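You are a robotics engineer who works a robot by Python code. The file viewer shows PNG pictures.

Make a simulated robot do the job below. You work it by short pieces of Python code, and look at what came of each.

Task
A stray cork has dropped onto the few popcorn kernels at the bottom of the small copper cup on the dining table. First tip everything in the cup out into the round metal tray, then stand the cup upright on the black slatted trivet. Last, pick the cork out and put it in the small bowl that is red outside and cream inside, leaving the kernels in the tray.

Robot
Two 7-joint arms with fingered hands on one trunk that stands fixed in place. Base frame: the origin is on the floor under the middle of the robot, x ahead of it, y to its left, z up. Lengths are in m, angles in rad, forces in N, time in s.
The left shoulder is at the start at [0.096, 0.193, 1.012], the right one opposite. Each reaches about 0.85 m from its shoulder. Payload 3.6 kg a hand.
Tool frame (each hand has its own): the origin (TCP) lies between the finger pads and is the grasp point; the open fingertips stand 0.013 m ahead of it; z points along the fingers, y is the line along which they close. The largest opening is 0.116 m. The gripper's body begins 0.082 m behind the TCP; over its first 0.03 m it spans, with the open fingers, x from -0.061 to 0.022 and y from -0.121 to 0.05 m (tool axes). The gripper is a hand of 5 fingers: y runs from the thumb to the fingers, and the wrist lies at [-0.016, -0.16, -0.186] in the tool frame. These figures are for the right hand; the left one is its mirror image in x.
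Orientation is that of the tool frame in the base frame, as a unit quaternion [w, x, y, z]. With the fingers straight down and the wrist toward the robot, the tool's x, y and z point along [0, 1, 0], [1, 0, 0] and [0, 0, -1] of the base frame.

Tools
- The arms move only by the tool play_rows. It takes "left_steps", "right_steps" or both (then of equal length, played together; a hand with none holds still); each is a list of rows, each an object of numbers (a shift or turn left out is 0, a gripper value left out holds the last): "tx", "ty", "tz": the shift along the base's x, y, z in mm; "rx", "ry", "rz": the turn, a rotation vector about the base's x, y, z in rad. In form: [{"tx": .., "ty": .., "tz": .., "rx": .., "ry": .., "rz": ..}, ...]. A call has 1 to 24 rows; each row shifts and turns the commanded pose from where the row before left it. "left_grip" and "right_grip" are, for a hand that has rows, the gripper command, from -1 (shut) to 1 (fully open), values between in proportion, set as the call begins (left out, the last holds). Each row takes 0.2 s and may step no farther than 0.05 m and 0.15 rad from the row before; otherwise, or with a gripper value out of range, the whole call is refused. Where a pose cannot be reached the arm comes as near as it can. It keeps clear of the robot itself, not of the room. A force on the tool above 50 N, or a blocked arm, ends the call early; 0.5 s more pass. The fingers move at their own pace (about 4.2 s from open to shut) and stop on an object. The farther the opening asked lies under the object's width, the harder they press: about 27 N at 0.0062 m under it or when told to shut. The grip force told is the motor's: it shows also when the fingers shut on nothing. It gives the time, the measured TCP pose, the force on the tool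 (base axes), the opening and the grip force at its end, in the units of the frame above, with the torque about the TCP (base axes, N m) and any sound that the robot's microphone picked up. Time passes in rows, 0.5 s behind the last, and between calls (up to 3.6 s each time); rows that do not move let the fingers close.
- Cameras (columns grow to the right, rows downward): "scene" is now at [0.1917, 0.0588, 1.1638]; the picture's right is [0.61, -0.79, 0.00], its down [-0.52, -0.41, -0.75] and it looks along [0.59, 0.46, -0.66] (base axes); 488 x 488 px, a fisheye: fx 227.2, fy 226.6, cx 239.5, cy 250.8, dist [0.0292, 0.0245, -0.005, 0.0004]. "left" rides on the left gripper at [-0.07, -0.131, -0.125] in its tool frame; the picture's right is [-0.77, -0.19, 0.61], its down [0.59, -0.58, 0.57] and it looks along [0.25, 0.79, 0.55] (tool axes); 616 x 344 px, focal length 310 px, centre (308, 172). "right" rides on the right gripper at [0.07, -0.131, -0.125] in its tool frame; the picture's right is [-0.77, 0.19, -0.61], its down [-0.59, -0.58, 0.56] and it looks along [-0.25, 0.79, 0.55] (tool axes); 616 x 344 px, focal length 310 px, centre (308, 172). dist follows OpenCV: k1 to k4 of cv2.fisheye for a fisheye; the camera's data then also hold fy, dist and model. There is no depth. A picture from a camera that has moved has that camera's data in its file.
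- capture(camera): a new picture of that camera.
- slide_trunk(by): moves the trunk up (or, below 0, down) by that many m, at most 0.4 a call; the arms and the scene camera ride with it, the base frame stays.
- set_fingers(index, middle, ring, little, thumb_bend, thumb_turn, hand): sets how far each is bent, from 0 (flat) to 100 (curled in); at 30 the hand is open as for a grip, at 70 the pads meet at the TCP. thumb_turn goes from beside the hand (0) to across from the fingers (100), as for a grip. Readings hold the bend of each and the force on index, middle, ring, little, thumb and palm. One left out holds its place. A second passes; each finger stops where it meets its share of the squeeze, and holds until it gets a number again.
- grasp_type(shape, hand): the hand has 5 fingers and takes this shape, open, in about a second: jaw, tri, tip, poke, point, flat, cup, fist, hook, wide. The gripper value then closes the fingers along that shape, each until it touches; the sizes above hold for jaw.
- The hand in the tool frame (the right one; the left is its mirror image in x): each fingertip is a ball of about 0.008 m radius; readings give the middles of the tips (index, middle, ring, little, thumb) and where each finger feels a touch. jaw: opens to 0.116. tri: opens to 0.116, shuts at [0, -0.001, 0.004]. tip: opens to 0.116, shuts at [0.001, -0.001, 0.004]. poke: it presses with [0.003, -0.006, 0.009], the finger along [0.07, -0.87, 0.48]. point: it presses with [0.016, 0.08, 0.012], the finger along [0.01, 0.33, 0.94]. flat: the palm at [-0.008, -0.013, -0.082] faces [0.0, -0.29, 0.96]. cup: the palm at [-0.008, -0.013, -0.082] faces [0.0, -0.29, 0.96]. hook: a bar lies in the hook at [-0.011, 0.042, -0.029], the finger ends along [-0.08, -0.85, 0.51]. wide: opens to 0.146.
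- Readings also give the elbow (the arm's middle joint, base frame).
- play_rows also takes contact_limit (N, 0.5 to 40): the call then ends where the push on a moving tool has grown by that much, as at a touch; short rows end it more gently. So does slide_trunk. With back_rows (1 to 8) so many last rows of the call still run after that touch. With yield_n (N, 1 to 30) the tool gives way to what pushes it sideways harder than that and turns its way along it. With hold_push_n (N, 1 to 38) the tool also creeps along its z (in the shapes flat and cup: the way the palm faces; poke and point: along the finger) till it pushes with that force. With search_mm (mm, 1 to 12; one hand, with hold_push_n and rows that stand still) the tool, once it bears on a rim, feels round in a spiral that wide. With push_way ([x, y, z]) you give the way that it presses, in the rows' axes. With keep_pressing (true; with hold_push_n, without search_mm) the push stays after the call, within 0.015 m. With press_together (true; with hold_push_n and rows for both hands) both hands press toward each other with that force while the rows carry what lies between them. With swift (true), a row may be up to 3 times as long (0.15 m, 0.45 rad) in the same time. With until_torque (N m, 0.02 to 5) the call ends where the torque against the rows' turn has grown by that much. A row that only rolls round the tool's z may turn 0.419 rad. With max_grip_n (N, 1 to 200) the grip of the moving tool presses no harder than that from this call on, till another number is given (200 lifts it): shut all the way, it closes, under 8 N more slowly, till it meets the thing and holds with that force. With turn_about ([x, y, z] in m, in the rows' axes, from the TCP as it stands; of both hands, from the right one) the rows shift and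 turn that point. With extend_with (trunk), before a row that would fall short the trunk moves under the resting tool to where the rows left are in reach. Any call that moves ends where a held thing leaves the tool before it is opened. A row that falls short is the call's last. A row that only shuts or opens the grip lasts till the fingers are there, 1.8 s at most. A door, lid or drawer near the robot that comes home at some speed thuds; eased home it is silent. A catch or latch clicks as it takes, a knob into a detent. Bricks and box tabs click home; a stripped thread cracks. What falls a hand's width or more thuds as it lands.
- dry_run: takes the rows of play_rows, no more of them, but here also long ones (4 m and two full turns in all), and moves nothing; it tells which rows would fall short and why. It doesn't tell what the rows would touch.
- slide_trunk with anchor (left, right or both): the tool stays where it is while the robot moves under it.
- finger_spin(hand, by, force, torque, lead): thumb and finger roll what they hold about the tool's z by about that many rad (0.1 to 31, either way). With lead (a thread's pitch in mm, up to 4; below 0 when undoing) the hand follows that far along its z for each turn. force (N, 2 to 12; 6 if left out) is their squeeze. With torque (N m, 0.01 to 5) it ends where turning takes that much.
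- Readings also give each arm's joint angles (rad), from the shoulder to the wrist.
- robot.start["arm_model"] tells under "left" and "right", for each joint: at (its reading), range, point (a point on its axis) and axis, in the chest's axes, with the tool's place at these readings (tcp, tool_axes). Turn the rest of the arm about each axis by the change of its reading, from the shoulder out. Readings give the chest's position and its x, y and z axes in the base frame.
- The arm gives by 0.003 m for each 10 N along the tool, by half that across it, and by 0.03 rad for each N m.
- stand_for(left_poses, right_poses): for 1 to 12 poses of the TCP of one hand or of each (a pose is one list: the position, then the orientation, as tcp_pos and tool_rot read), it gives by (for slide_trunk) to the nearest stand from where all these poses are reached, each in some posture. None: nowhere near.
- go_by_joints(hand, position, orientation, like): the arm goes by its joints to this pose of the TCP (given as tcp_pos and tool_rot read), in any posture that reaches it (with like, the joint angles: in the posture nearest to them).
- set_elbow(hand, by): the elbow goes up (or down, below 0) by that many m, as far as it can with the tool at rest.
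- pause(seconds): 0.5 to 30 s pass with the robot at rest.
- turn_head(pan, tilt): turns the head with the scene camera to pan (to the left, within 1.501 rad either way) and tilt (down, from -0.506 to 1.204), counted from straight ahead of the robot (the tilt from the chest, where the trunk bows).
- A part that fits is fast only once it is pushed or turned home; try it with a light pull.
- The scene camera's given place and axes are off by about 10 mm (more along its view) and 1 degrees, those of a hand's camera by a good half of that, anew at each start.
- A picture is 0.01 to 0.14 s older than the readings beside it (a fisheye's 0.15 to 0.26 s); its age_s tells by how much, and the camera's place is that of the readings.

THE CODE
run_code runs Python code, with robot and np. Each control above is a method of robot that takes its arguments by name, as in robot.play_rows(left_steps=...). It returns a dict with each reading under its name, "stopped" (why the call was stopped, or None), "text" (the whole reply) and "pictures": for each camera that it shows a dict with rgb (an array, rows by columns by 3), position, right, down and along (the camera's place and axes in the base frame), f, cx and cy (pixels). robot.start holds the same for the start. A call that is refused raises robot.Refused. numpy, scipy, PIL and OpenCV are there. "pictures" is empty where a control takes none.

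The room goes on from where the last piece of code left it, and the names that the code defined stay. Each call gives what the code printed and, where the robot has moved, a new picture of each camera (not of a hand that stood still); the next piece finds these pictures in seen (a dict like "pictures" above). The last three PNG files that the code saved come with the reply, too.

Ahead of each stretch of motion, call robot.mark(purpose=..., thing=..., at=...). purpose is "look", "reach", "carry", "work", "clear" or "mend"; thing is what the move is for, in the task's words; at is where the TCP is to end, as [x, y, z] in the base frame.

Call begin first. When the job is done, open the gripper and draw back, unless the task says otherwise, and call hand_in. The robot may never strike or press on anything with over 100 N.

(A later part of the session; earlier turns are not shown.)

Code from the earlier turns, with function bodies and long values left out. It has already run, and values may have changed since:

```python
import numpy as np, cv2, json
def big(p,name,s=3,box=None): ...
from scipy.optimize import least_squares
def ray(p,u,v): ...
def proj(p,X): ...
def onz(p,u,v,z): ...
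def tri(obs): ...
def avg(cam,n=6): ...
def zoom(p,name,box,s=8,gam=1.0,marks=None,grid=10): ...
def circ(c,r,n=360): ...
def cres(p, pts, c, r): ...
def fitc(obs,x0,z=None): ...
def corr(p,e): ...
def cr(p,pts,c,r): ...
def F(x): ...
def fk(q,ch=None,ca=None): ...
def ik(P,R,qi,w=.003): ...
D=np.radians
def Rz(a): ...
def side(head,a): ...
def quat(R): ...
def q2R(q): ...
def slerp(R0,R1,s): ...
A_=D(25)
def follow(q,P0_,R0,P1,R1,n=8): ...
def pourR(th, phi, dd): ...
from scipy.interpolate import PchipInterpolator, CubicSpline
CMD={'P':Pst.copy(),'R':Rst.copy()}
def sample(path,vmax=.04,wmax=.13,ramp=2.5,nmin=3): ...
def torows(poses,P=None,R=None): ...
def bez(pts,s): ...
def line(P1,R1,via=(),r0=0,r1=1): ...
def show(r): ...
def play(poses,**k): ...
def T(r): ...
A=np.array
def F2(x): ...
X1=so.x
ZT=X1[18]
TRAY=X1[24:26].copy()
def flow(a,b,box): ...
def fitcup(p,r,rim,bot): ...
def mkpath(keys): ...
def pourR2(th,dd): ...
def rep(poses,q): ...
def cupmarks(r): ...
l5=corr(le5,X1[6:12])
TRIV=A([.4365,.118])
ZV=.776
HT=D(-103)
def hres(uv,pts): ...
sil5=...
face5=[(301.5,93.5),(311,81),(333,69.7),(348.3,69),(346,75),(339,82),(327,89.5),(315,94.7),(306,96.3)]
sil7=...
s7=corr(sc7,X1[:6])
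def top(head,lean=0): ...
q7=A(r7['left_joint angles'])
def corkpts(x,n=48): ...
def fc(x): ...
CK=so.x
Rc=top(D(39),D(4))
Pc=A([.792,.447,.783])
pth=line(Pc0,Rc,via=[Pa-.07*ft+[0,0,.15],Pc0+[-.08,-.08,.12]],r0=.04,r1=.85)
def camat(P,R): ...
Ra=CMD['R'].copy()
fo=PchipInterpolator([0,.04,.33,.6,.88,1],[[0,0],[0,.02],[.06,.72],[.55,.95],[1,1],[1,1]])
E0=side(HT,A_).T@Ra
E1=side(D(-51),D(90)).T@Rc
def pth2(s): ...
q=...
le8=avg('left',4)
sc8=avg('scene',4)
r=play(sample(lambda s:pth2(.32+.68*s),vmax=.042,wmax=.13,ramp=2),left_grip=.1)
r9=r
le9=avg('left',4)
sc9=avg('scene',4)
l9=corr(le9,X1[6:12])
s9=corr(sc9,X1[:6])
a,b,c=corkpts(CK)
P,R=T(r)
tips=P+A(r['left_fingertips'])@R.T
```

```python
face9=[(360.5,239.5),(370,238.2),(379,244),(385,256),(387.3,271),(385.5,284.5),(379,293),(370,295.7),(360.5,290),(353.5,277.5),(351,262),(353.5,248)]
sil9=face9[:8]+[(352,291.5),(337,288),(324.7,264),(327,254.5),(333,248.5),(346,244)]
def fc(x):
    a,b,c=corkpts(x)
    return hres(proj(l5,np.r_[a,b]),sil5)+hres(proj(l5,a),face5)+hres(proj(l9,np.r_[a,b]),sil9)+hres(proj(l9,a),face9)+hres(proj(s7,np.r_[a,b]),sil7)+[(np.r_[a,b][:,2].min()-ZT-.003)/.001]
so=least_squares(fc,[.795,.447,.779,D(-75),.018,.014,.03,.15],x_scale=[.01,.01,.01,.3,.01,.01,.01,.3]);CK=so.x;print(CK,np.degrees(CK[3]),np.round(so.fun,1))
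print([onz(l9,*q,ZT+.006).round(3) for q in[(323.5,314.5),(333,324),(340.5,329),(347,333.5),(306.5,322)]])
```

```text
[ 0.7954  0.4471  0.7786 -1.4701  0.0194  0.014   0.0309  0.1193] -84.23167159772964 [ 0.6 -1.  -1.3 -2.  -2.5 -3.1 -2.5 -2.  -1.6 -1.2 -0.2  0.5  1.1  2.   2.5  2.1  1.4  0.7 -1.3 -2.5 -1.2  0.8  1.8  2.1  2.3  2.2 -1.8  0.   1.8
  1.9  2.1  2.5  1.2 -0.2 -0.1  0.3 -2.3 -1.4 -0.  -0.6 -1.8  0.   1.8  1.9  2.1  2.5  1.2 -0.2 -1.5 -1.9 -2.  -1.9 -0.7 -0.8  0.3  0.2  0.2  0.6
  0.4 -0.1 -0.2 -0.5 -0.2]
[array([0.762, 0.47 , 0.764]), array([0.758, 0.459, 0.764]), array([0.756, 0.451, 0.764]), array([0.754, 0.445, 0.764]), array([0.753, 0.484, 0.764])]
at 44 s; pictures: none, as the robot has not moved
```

```python
def fc(x):
    a,b,c=corkpts(x)
    return hres(proj(l9,np.r_[a,b]),sil9)+hres(proj(l9,a),face9)+[(a[:,2].min()-ZT-.003)/.0005,(b[:,2].min()-ZT-.003)/.0005]
so=least_squares(fc,CK,x_scale=[.01,.01,.01,.3,.01,.01,.01,.3]);CK9=so.x;print(CK9,np.degrees(CK9[3]),np.round(so.fun,1))
P,R=T(r9);print(R.T@(le9['position']-P),P-CMD['P'])
zoom(le9,'a.png',(120,90,616,344),3,.7,marks=proj(l9,np.r_[circ([*TRAY,ZT+X1[26]],X1[27],200),circ([*TRAY,ZT+.003],X1[28],200)]),grid=20)
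Pc=A([*(CK[:2]+CK9[:2])/2,.7825]);Rc=top((CK[3]+CK9[3])/2+np.pi/2,0)
pd=sample(line(Pc,Rc,via=[Pc+[0,0,.045]],r1=.55),vmax=.016,wmax=.13,ramp=2)
print(Pc,len(pd),robot.dry_run(left_steps=torows(pd))['text'])
```

```text
[ 0.7958  0.4452  0.778  -1.489   0.019   0.0147  0.0302  0.1394] -85.31549533409631 [-0.3 -0.1  0.3 -0.2 -0.3  0.4 -0.1  0.1 -0.1 -0.1 -0.2  0.2  0.   0.   0.1 -0.1  0.3 -0.2 -0.3  0.4 -0.1  0.1 -0.1 -0.1 -0.   0.3 -0.   0. ]
[-0.0689 -0.1321 -0.1242] [ 0.0002 -0.0002 -0.0003]
[0.7956 0.4462 0.7825] 9 every row is in reach
left fingertips at the last pose, as now bent (base frame): [[0.836, 0.442, 0.777], [0.835, 0.461, 0.778], [0.768, 0.47, 0.833], [0.764, 0.481, 0.842], [0.755, 0.443, 0.777]]
at 44 s; pictures: scene, a.png
```

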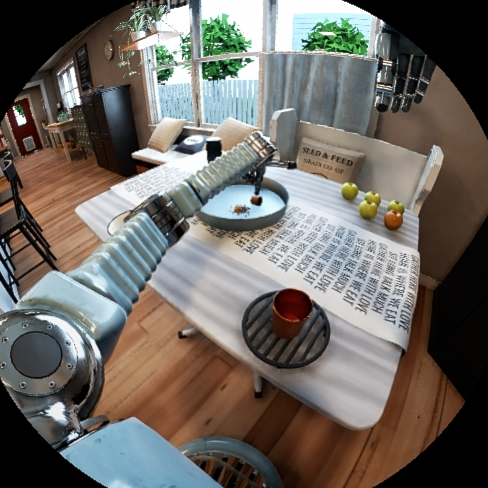

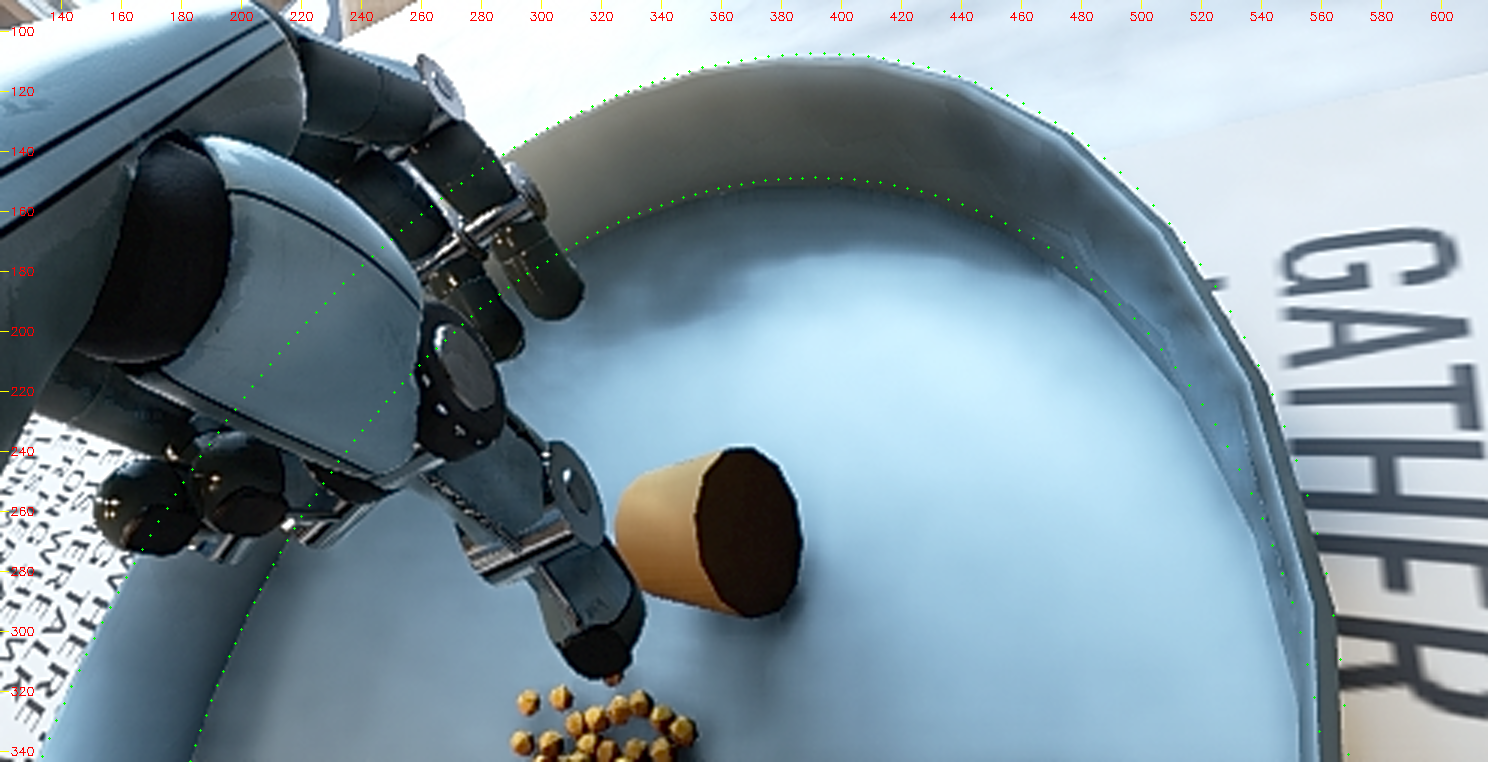

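```python
Pc=A([.7958,.4457,.781]);pd=sample(line(Pc,Rc,via=[Pc+[0,0,.045]],r1=.55),vmax=.016,wmax=.13,ramp=2)
robot.mark(purpose='reach',thing='cork',at=Pc.tolist())
r=play(pd,left_grip=0.0);r10=r
le10=avg('left',2);l10=corr(le10,X1[6:12]);a,b,c=corkpts(CK9)
zoom(le10,'a.png',(230,160,400,344),6,.6,marks=proj(l10,np.r_[a,b]))
```

```text
stopped None
t: 45.9
left_tcp_pos: [0.7953, 0.446, 0.7808]
left_tool_rot: [-0.002, 0.675, 0.738, 0.002]
left_wrist_force: [-0.3, 0.2, 0.1]
left_wrist_torque: [0.02, 0.03, 0.01]
left_gripper_width: 0.058
left_finger_force: 0.0
left_shape: tri
left_bend: [50.0, 50.0, 95.0, 96.0, 50.0, 100.0]
left_finger forces: [0.0, 0.0, 0.0, 0.1, 0.1, 0.0]
left_fingertips: [[-0.0096, 0.0363, 0.005], [0.0103, 0.0372, 0.0037], [0.025, -0.0262, -0.0512], [0.0368, -0.029, -0.0597], [0.0, -0.0384, 0.005]]
left_joint angles: [1.192, 0.948, -0.34, 0.759, 0.991, -0.883, -0.073]
left_elbow: [0.3546, 0.3818, 0.9423]
left joints allow a turn about the tool's z of: [0.0, -0.873]
trunk travel left (down, up): [-0.209, 0.554]
chest position: [0.079, 0.0007, 1.0168]
chest axes: [[0.9651, -0.0001, -0.2619], [0.0, 1.0, -0.0003], [0.2619, 0.0003, 0.9651]]
head pan, tilt: [0.658, 0.724]
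at 46 s; pictures: scene, left, a.png
```

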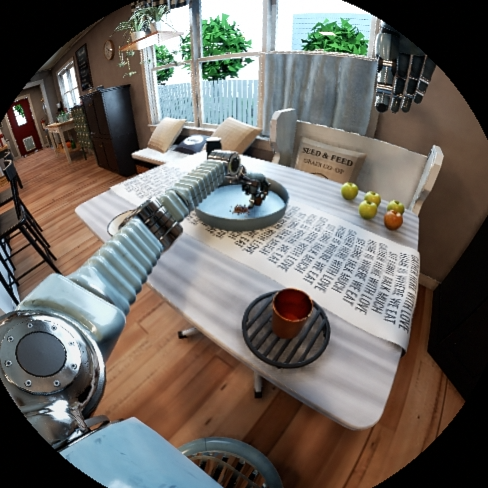

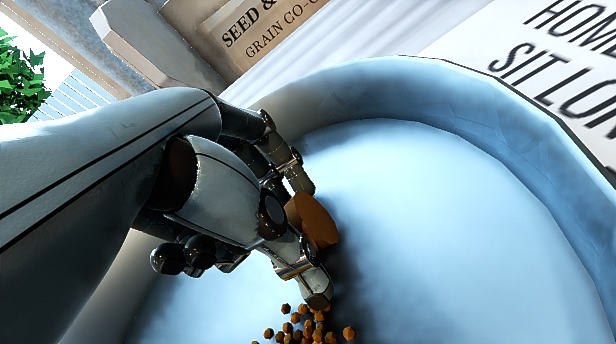

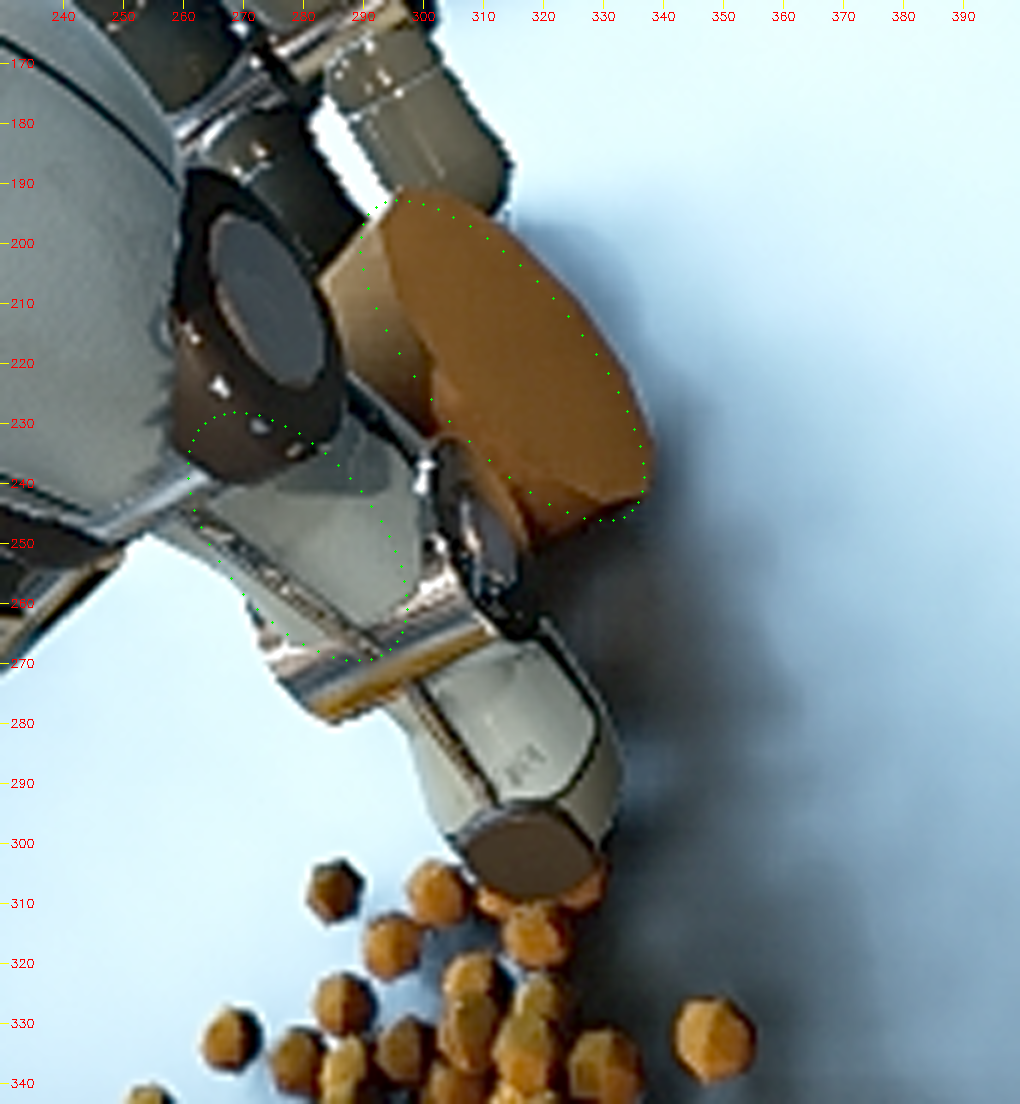

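```python
r=robot.play_rows(left_steps=[{}],left_grip=-1,max_grip_n=10);show(r);r11=r
le11=robot.capture(camera='left')['pictures']['left']
zoom(le11,'a.png',(230,160,400,344),6,.6,marks=proj(l10,np.r_[a,b]))
BOWL=X1[29:31].copy();print(BOWL,X1[31:33])
```

```text
stopped None
t: 51.7
left_tcp_pos: [0.7956, 0.4463, 0.7809]
left_tool_rot: [-0.002, 0.675, 0.738, 0.002]
left_wrist_force: [-0.9, 0.2, 0.0]
left_mean force: [-0.04, 0.22, 0.04]
left_wrist_torque: [-0.01, -0.02, 0.07]
left_gripper_width: 0.0293
left_finger_force: 10.2
left_shape: tri
left_bend: [58.0, 60.0, 99.0, 100.0, 60.0, 100.0]
left_finger forces: [6.6, 4.3, 0.1, 0.0, 11.2, 0.0]
left_fingertips: [[-0.0092, 0.026, 0.0047], [0.0089, 0.0226, 0.0038], [0.0257, -0.0269, -0.0578], [0.0374, -0.028, -0.067], [0.0003, -0.0225, 0.0041]]
left_touch: [[-0.0095, 0.0215, 0.0034], [0.0087, 0.0166, 0.0029], -, -, [-0.002, -0.0125, -0.0061]]
left_joint angles: [1.194, 0.946, -0.34, 0.756, 0.991, -0.883, -0.075]
left_elbow: [0.3543, 0.3832, 0.9422]
left joints allow a turn about the tool's z of: [0.0, -0.873]
trunk travel left (down, up): [-0.209, 0.554]
chest position: [0.079, 0.0007, 1.0167]
chest axes: [[0.9651, -0.0001, -0.262], [0.0, 1.0, -0.0004], [0.262, 0.0004, 0.9651]]
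head pan, tilt: [0.658, 0.724]
[0.4142 0.6343] [0.8204 0.0744]
at 52 s; pictures: scene, left, a.png
```

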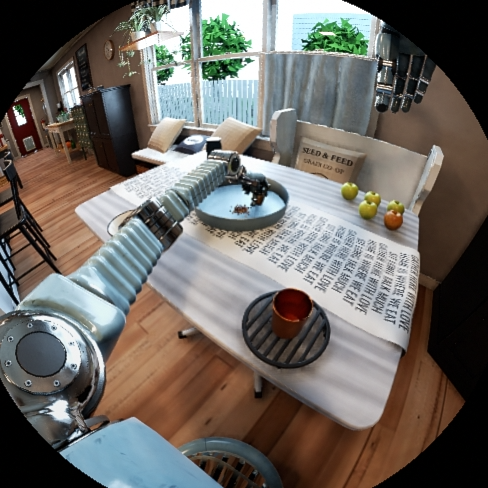

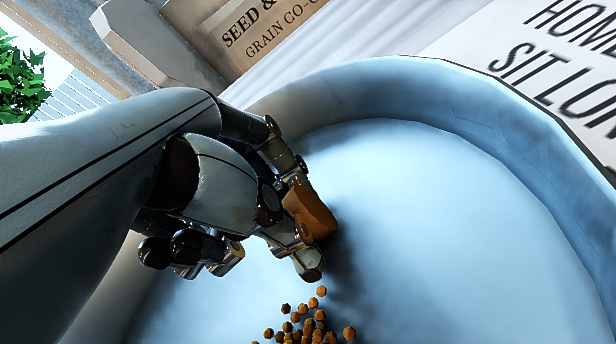

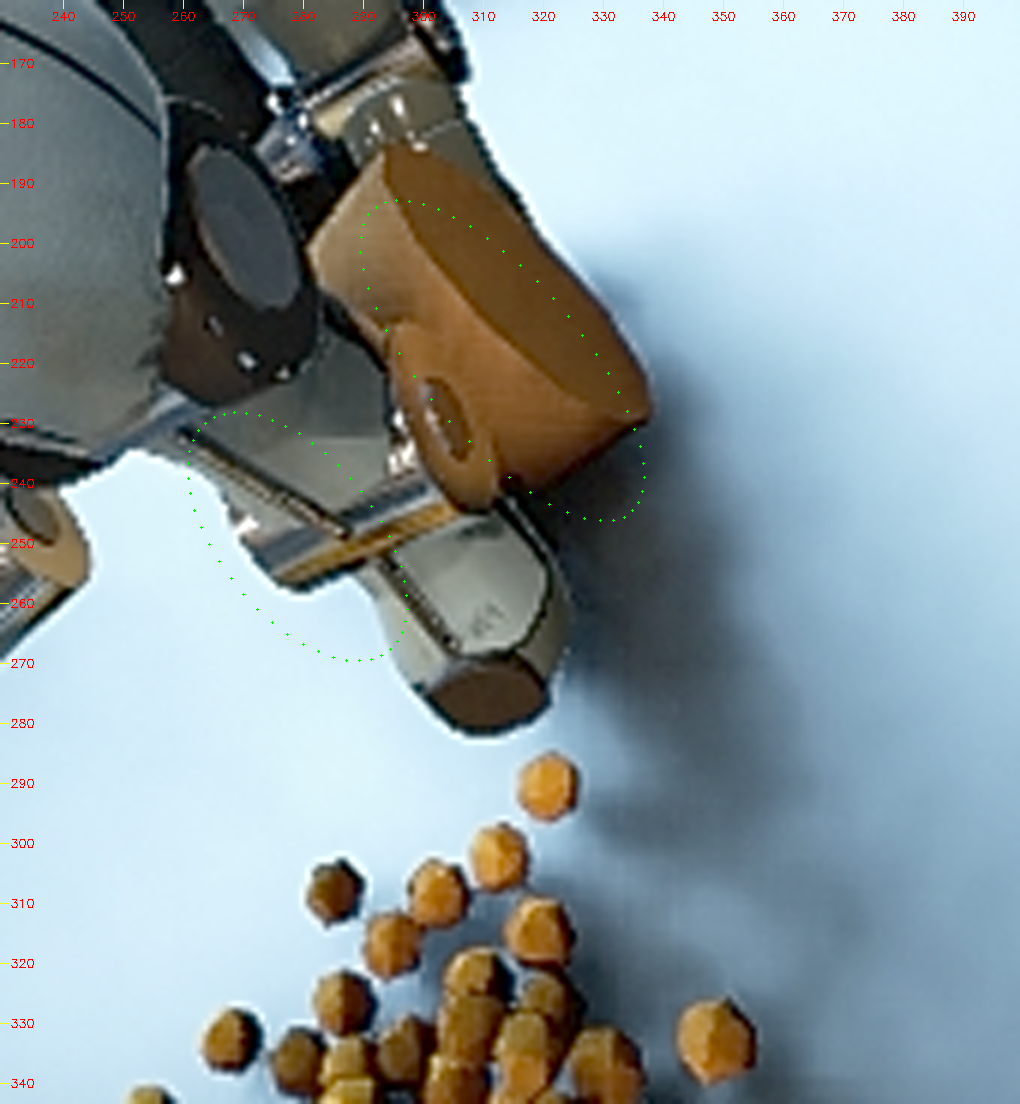

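```python
Rb=top(D(38),D(3));Pb=A([*BOWL,.787])-Rb@[0,.003,0];Pb0=Pb+[0,0,.048]
pth=line(Pb0,Rb,via=[CMD['P']+[-.012,0,.15],Pb0+[.01,0,.11]],r0=.05,r1=.85)
pk=sample(pth,vmax=.04,wmax=.13,ramp=3)
d=robot.dry_run(left_steps=torows(pk+[(Pb,Rb)]))['text'];print(d);print(A([p for p,_ in pk]).round(3))
if d.startswith('every row'):
    robot.mark(purpose='carry',thing='cork, to the small red and cream bowl',at=Pb.tolist())
    r=play(pk);r12=r
    le12=robot.capture(camera='left')['pictures']['left'];l12=corr(le12,X1[6:12])
    zoom(le12,'a.png',(150,110,450,344),4,.7,marks=proj(l12,circ([*BOWL,X1[31]],X1[32],120)))
```

```text
every row is in reach
left fingertips at the last pose, as now bent (base frame): [[0.438, 0.642, 0.783], [0.424, 0.654, 0.784], [0.373, 0.635, 0.843], [0.365, 0.643, 0.852], [0.395, 0.62, 0.781]]
[[0.795 0.446 0.787]
 [0.79  0.448 0.806]
 [0.774 0.455 0.834]
 [0.747 0.468 0.859]
 [0.716 0.483 0.877]
 [0.683 0.499 0.89 ]
 [0.649 0.516 0.899]
 [0.614 0.533 0.904]
 [0.579 0.551 0.907]
 [0.545 0.568 0.906]
 [0.51  0.586 0.903]
 [0.475 0.603 0.894]
 [0.443 0.619 0.88 ]
 [0.421 0.629 0.859]
 [0.413 0.632 0.841]
 [0.412 0.632 0.835]]
stopped None
t: 55.4
left_tcp_pos: [0.4116, 0.6319, 0.8347]
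left_tool_rot: [0.01, 0.44, 0.898, 0.021]
left_wrist_force: [0.4, 0.5, -0.6]
left_wrist_torque: [-0.02, -0.02, 0.0]
left_gripper_width: 0.0293
left_finger_force: 9.8
left_shape: tri
left_bend: [58.0, 60.0, 100.0, 100.0, 60.0, 100.0]
left_finger forces: [6.8, 4.2, 0.1, 0.0, 11.2, 0.0]
left_fingertips: [[-0.0092, 0.026, 0.0047], [0.0089, 0.0226, 0.0038], [0.0264, -0.0254, -0.0644], [0.0384, -0.0272, -0.0723], [0.0003, -0.0225, 0.0041]]
left_touch: [[-0.0097, 0.0207, 0.0023], [0.0077, 0.0178, 0.0029], -, -, [-0.0025, -0.0142, -0.0064]]
left_joint angles: [-0.309, 1.049, 0.949, 1.925, 0.866, -1.216, 0.489]
left_elbow: [0.0099, 0.4757, 0.9004]
left joints allow a turn about the tool's z of: [1.396, -1.396]
trunk travel left (down, up): [-0.209, 0.554]
chest position: [0.0798, -0.0001, 1.0149]
chest axes: [[0.9649, -0.0001, -0.2626], [0.0, 1.0, -0.0004], [0.2626, 0.0004, 0.9649]]
head pan, tilt: [0.658, 0.724]
at 55 s; pictures: scene, left, a.png
```

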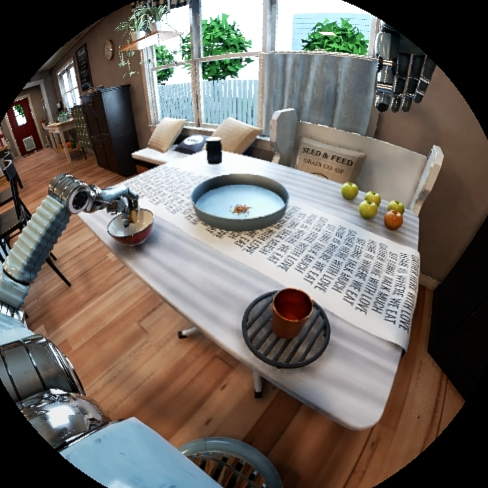

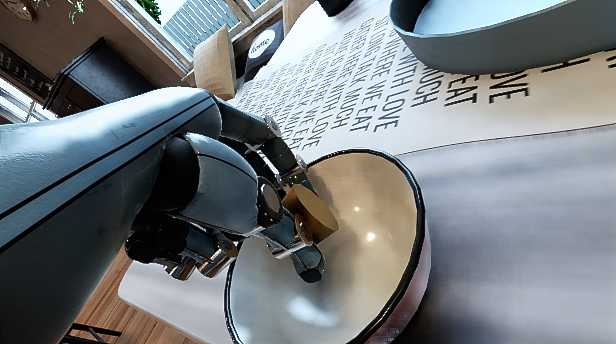

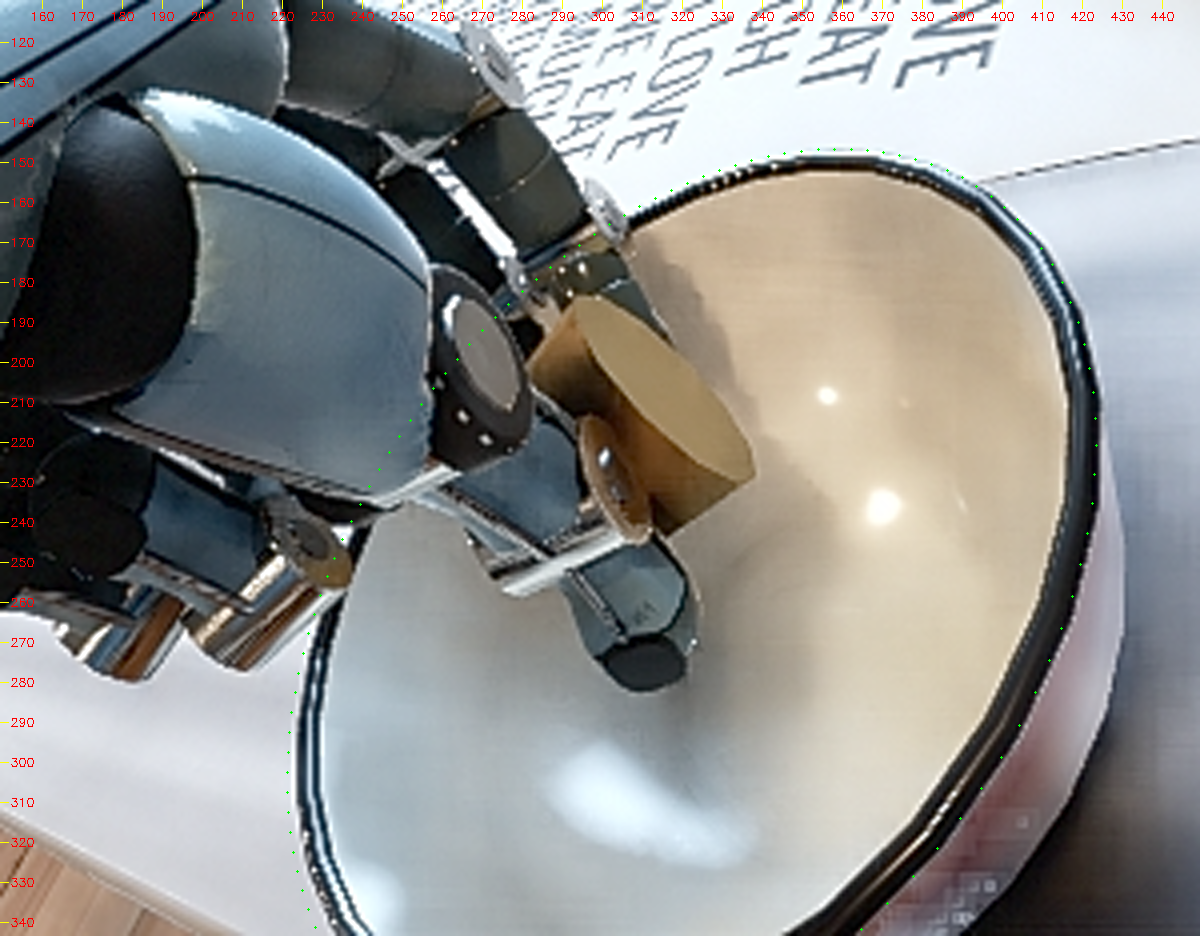

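```python
Pz=CMD['P'].copy()
r=play([(Pz+[0,0,-d],Rb) for d in np.arange(1,12)*.005],contact_limit=2.5)
```

```text
stopped None
t: 58.0
left_tcp_pos: [0.4123, 0.6315, 0.7795]
left_tool_rot: [0.01, 0.44, 0.898, 0.021]
left_wrist_force: [0.0, -0.2, 0.6]
left_wrist_torque: [0.02, 0.0, -0.03]
left_gripper_width: 0.0293
left_finger_force: 9.9
left_shape: tri
left_bend: [58.0, 60.0, 100.0, 100.0, 60.0, 100.0]
left_finger forces: [6.7, 4.2, 0.1, 0.0, 11.0, 0.1]
left_fingertips: [[-0.0092, 0.026, 0.0047], [0.0089, 0.0226, 0.0038], [0.0264, -0.0254, -0.0644], [0.0384, -0.0272, -0.0723], [0.0003, -0.0225, 0.0041]]
left_touch: [[-0.01, 0.0206, 0.0019], [0.0079, 0.017, 0.0035], -, -, [-0.0014, -0.0135, -0.0055]]
left_joint angles: [-0.291, 0.96, 0.836, 1.911, 0.771, -1.112, 0.482]
left_elbow: [0.0047, 0.4593, 0.875]
left joints allow a turn about the tool's z of: [1.396, -1.047]
trunk travel left (down, up): [-0.209, 0.554]
chest position: [0.0798, -0.0001, 1.0149]
chest axes: [[0.9649, -0.0001, -0.2626], [0.0, 1.0, -0.0005], [0.2626, 0.0005, 0.9649]]
head pan, tilt: [0.658, 0.724]
at 58 s; pictures: scene, left
```

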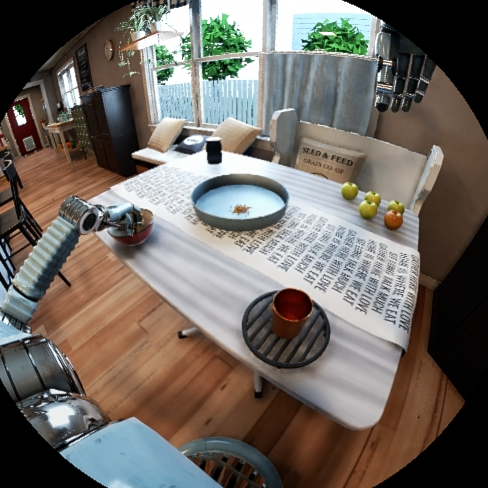

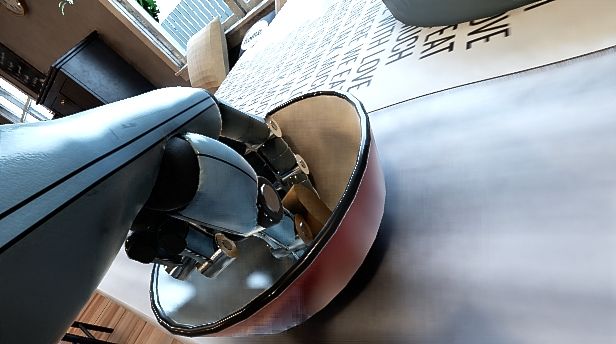

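```python
Pe=A([.385,.61,.95])
robot.mark(purpose='clear',thing='cork',at=Pe.tolist())
r=robot.play_rows(left_steps=[{}],left_grip=-.22);show(r)
if r['left_finger_force']<1.5 and not r['stopped']:
    r=play(sample(line(Pe,Rb,via=[CMD['P']+[0,0,.11]]),vmax=.03,ramp=3),left_grip=.15)
```

```text
stopped None
t: 59.3
left_tcp_pos: [0.4137, 0.6324, 0.7818]
left_tool_rot: [0.008, 0.439, 0.898, 0.022]
left_wrist_force: [2.1, 1.4, 3.3]
left_mean force: [0.79, 0.79, 0.98]
left_wrist_torque: [0.01, 0.0, -0.02]
left_gripper_width: 0.045
left_finger_force: 0.0
left_shape: tri
left_bend: [54.0, 55.0, 97.0, 97.0, 54.0, 100.0]
left_finger forces: [0.0, 1.6, 0.1, 0.0, 4.6, 0.0]
left_fingertips: [[-0.0091, 0.0302, 0.0055], [0.0091, 0.0298, 0.0053], [0.0258, -0.0269, -0.0556], [0.0374, -0.028, -0.0627], [0.0, -0.0303, 0.0051]]
left_touch: [-, [0.0113, 0.0556, -0.0007], -, -, [0.0001, -0.0404, 0.0094]]
left_joint angles: [-0.291, 0.962, 0.838, 1.911, 0.771, -1.112, 0.482]
left_elbow: [0.0049, 0.4576, 0.8748]
left joints allow a turn about the tool's z of: [1.396, -1.047]
trunk travel left (down, up): [-0.209, 0.554]
chest position: [0.0798, -0.0002, 1.015]
chest axes: [[0.9649, -0.0002, -0.2625], [0.0001, 1.0, -0.0003], [0.2625, 0.0003, 0.9649]]
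head pan, tilt: [0.658, 0.724]
stopped None
t: 61.5
left_tcp_pos: [0.3854, 0.6104, 0.9502]
left_tool_rot: [0.009, 0.439, 0.898, 0.021]
left_wrist_force: [-0.7, 1.0, -0.5]
left_wrist_torque: [-0.02, -0.01, -0.02]
left_gripper_width: 0.0673
left_finger_force: 0.1
left_shape: tri
left_bend: [47.0, 47.0, 95.0, 96.0, 46.0, 100.0]
left_finger forces: [0.0, 0.0, 0.0, 0.0, 0.0, 0.1]
left_fingertips: [[-0.0092, 0.041, 0.0053], [0.0088, 0.041, 0.0054], [0.0255, -0.0274, -0.0506], [0.0358, -0.0288, -0.0599], [-0.0002, -0.042, 0.0052]]
left_joint angles: [-0.36, 1.189, 1.264, 1.981, 1.056, -1.494, 0.494]
left_elbow: [0.0162, 0.488, 0.9484]
left joints allow a turn about the tool's z of: [1.396, -1.222]
trunk travel left (down, up): [-0.209, 0.554]
chest position: [0.0791, -0.0002, 1.0162]
chest axes: [[0.9651, -0.0001, -0.2619], [0.0, 1.0, -0.0004], [0.2619, 0.0004, 0.9651]]
head pan, tilt: [0.658, 0.724]
at 62 s; pictures: scene, left
```

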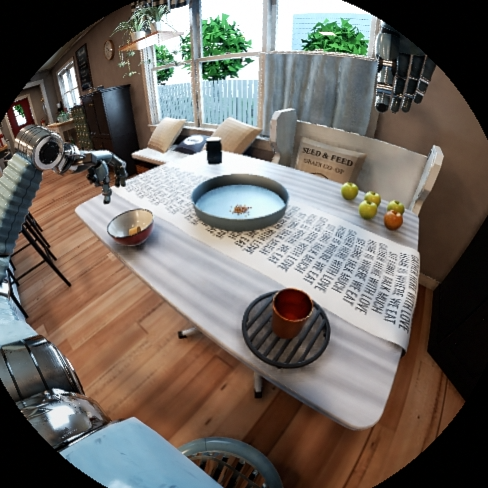

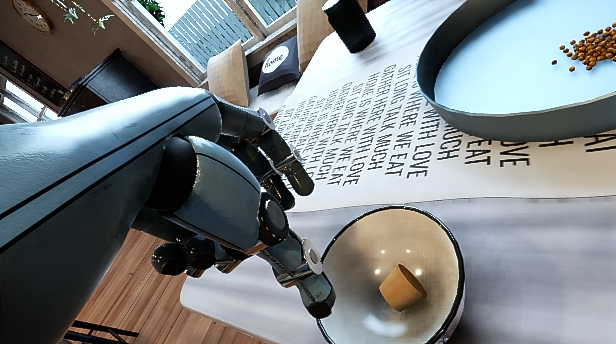

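```python
scE=avg('scene',4);leE=avg('left',2);sE=corr(scE,X1[:6]);lE=corr(leE,X1[6:12])
zoom(scE,'a.png',(90,135,410,385),4,.7,marks=proj(sE,np.r_[circ([*BOWL,X1[31]],X1[32],40),circ([*TRAY,ZT+X1[26]],X1[27],60),circ([*TRIV,ZV],.0894,60)]),grid=0)
zoom(leE,'b.png',(300,0,616,344),3,.7,marks=proj(lE,circ([*BOWL,X1[31]],X1[32],60)),grid=0)
```

```text
at 62 s; pictures: a.png, b.png
```

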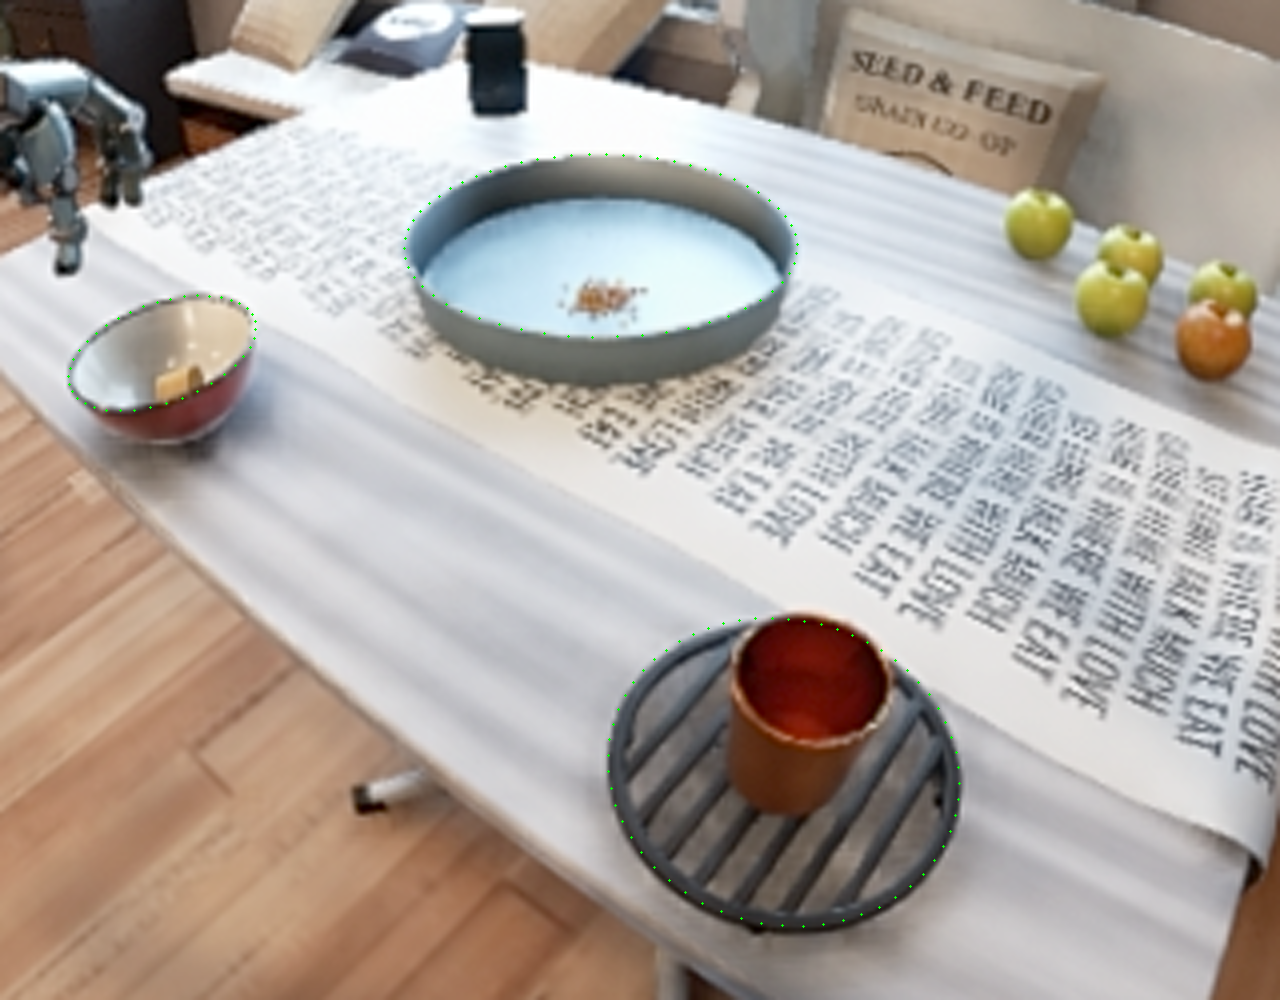

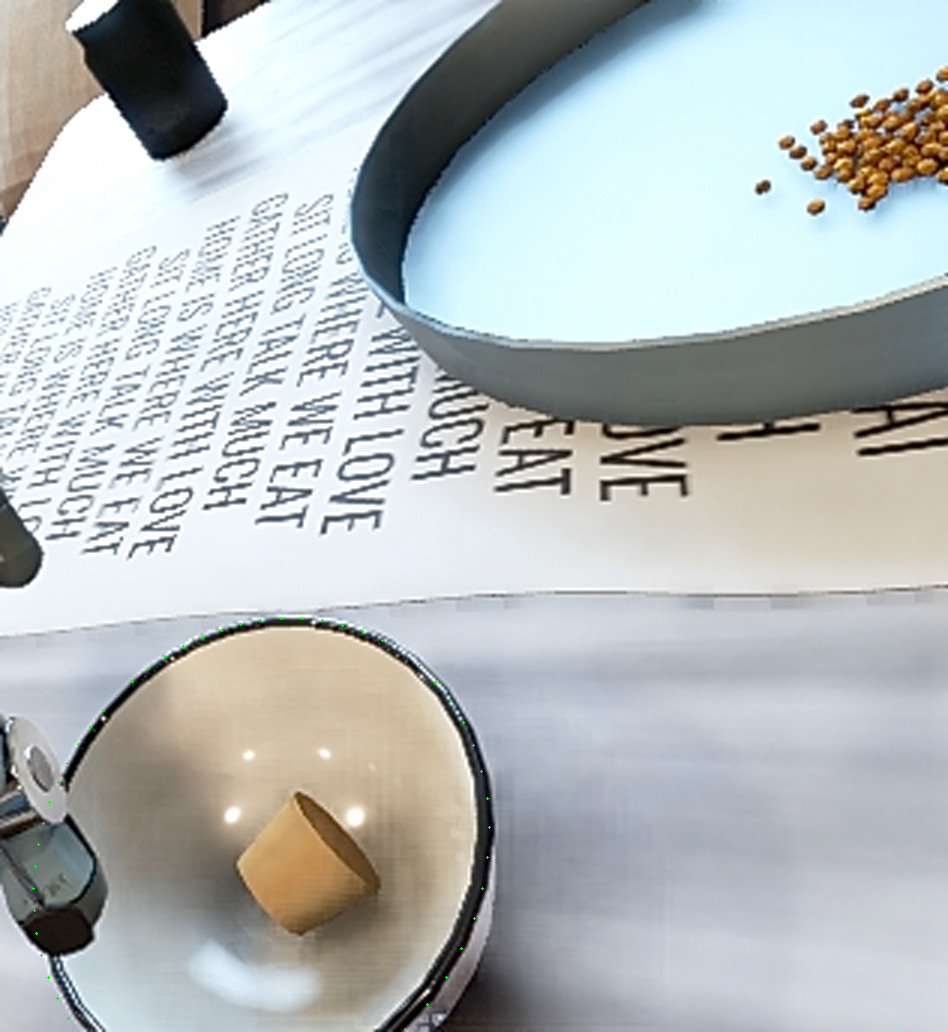

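Request:
hand_in()

```text
Handed in.
```

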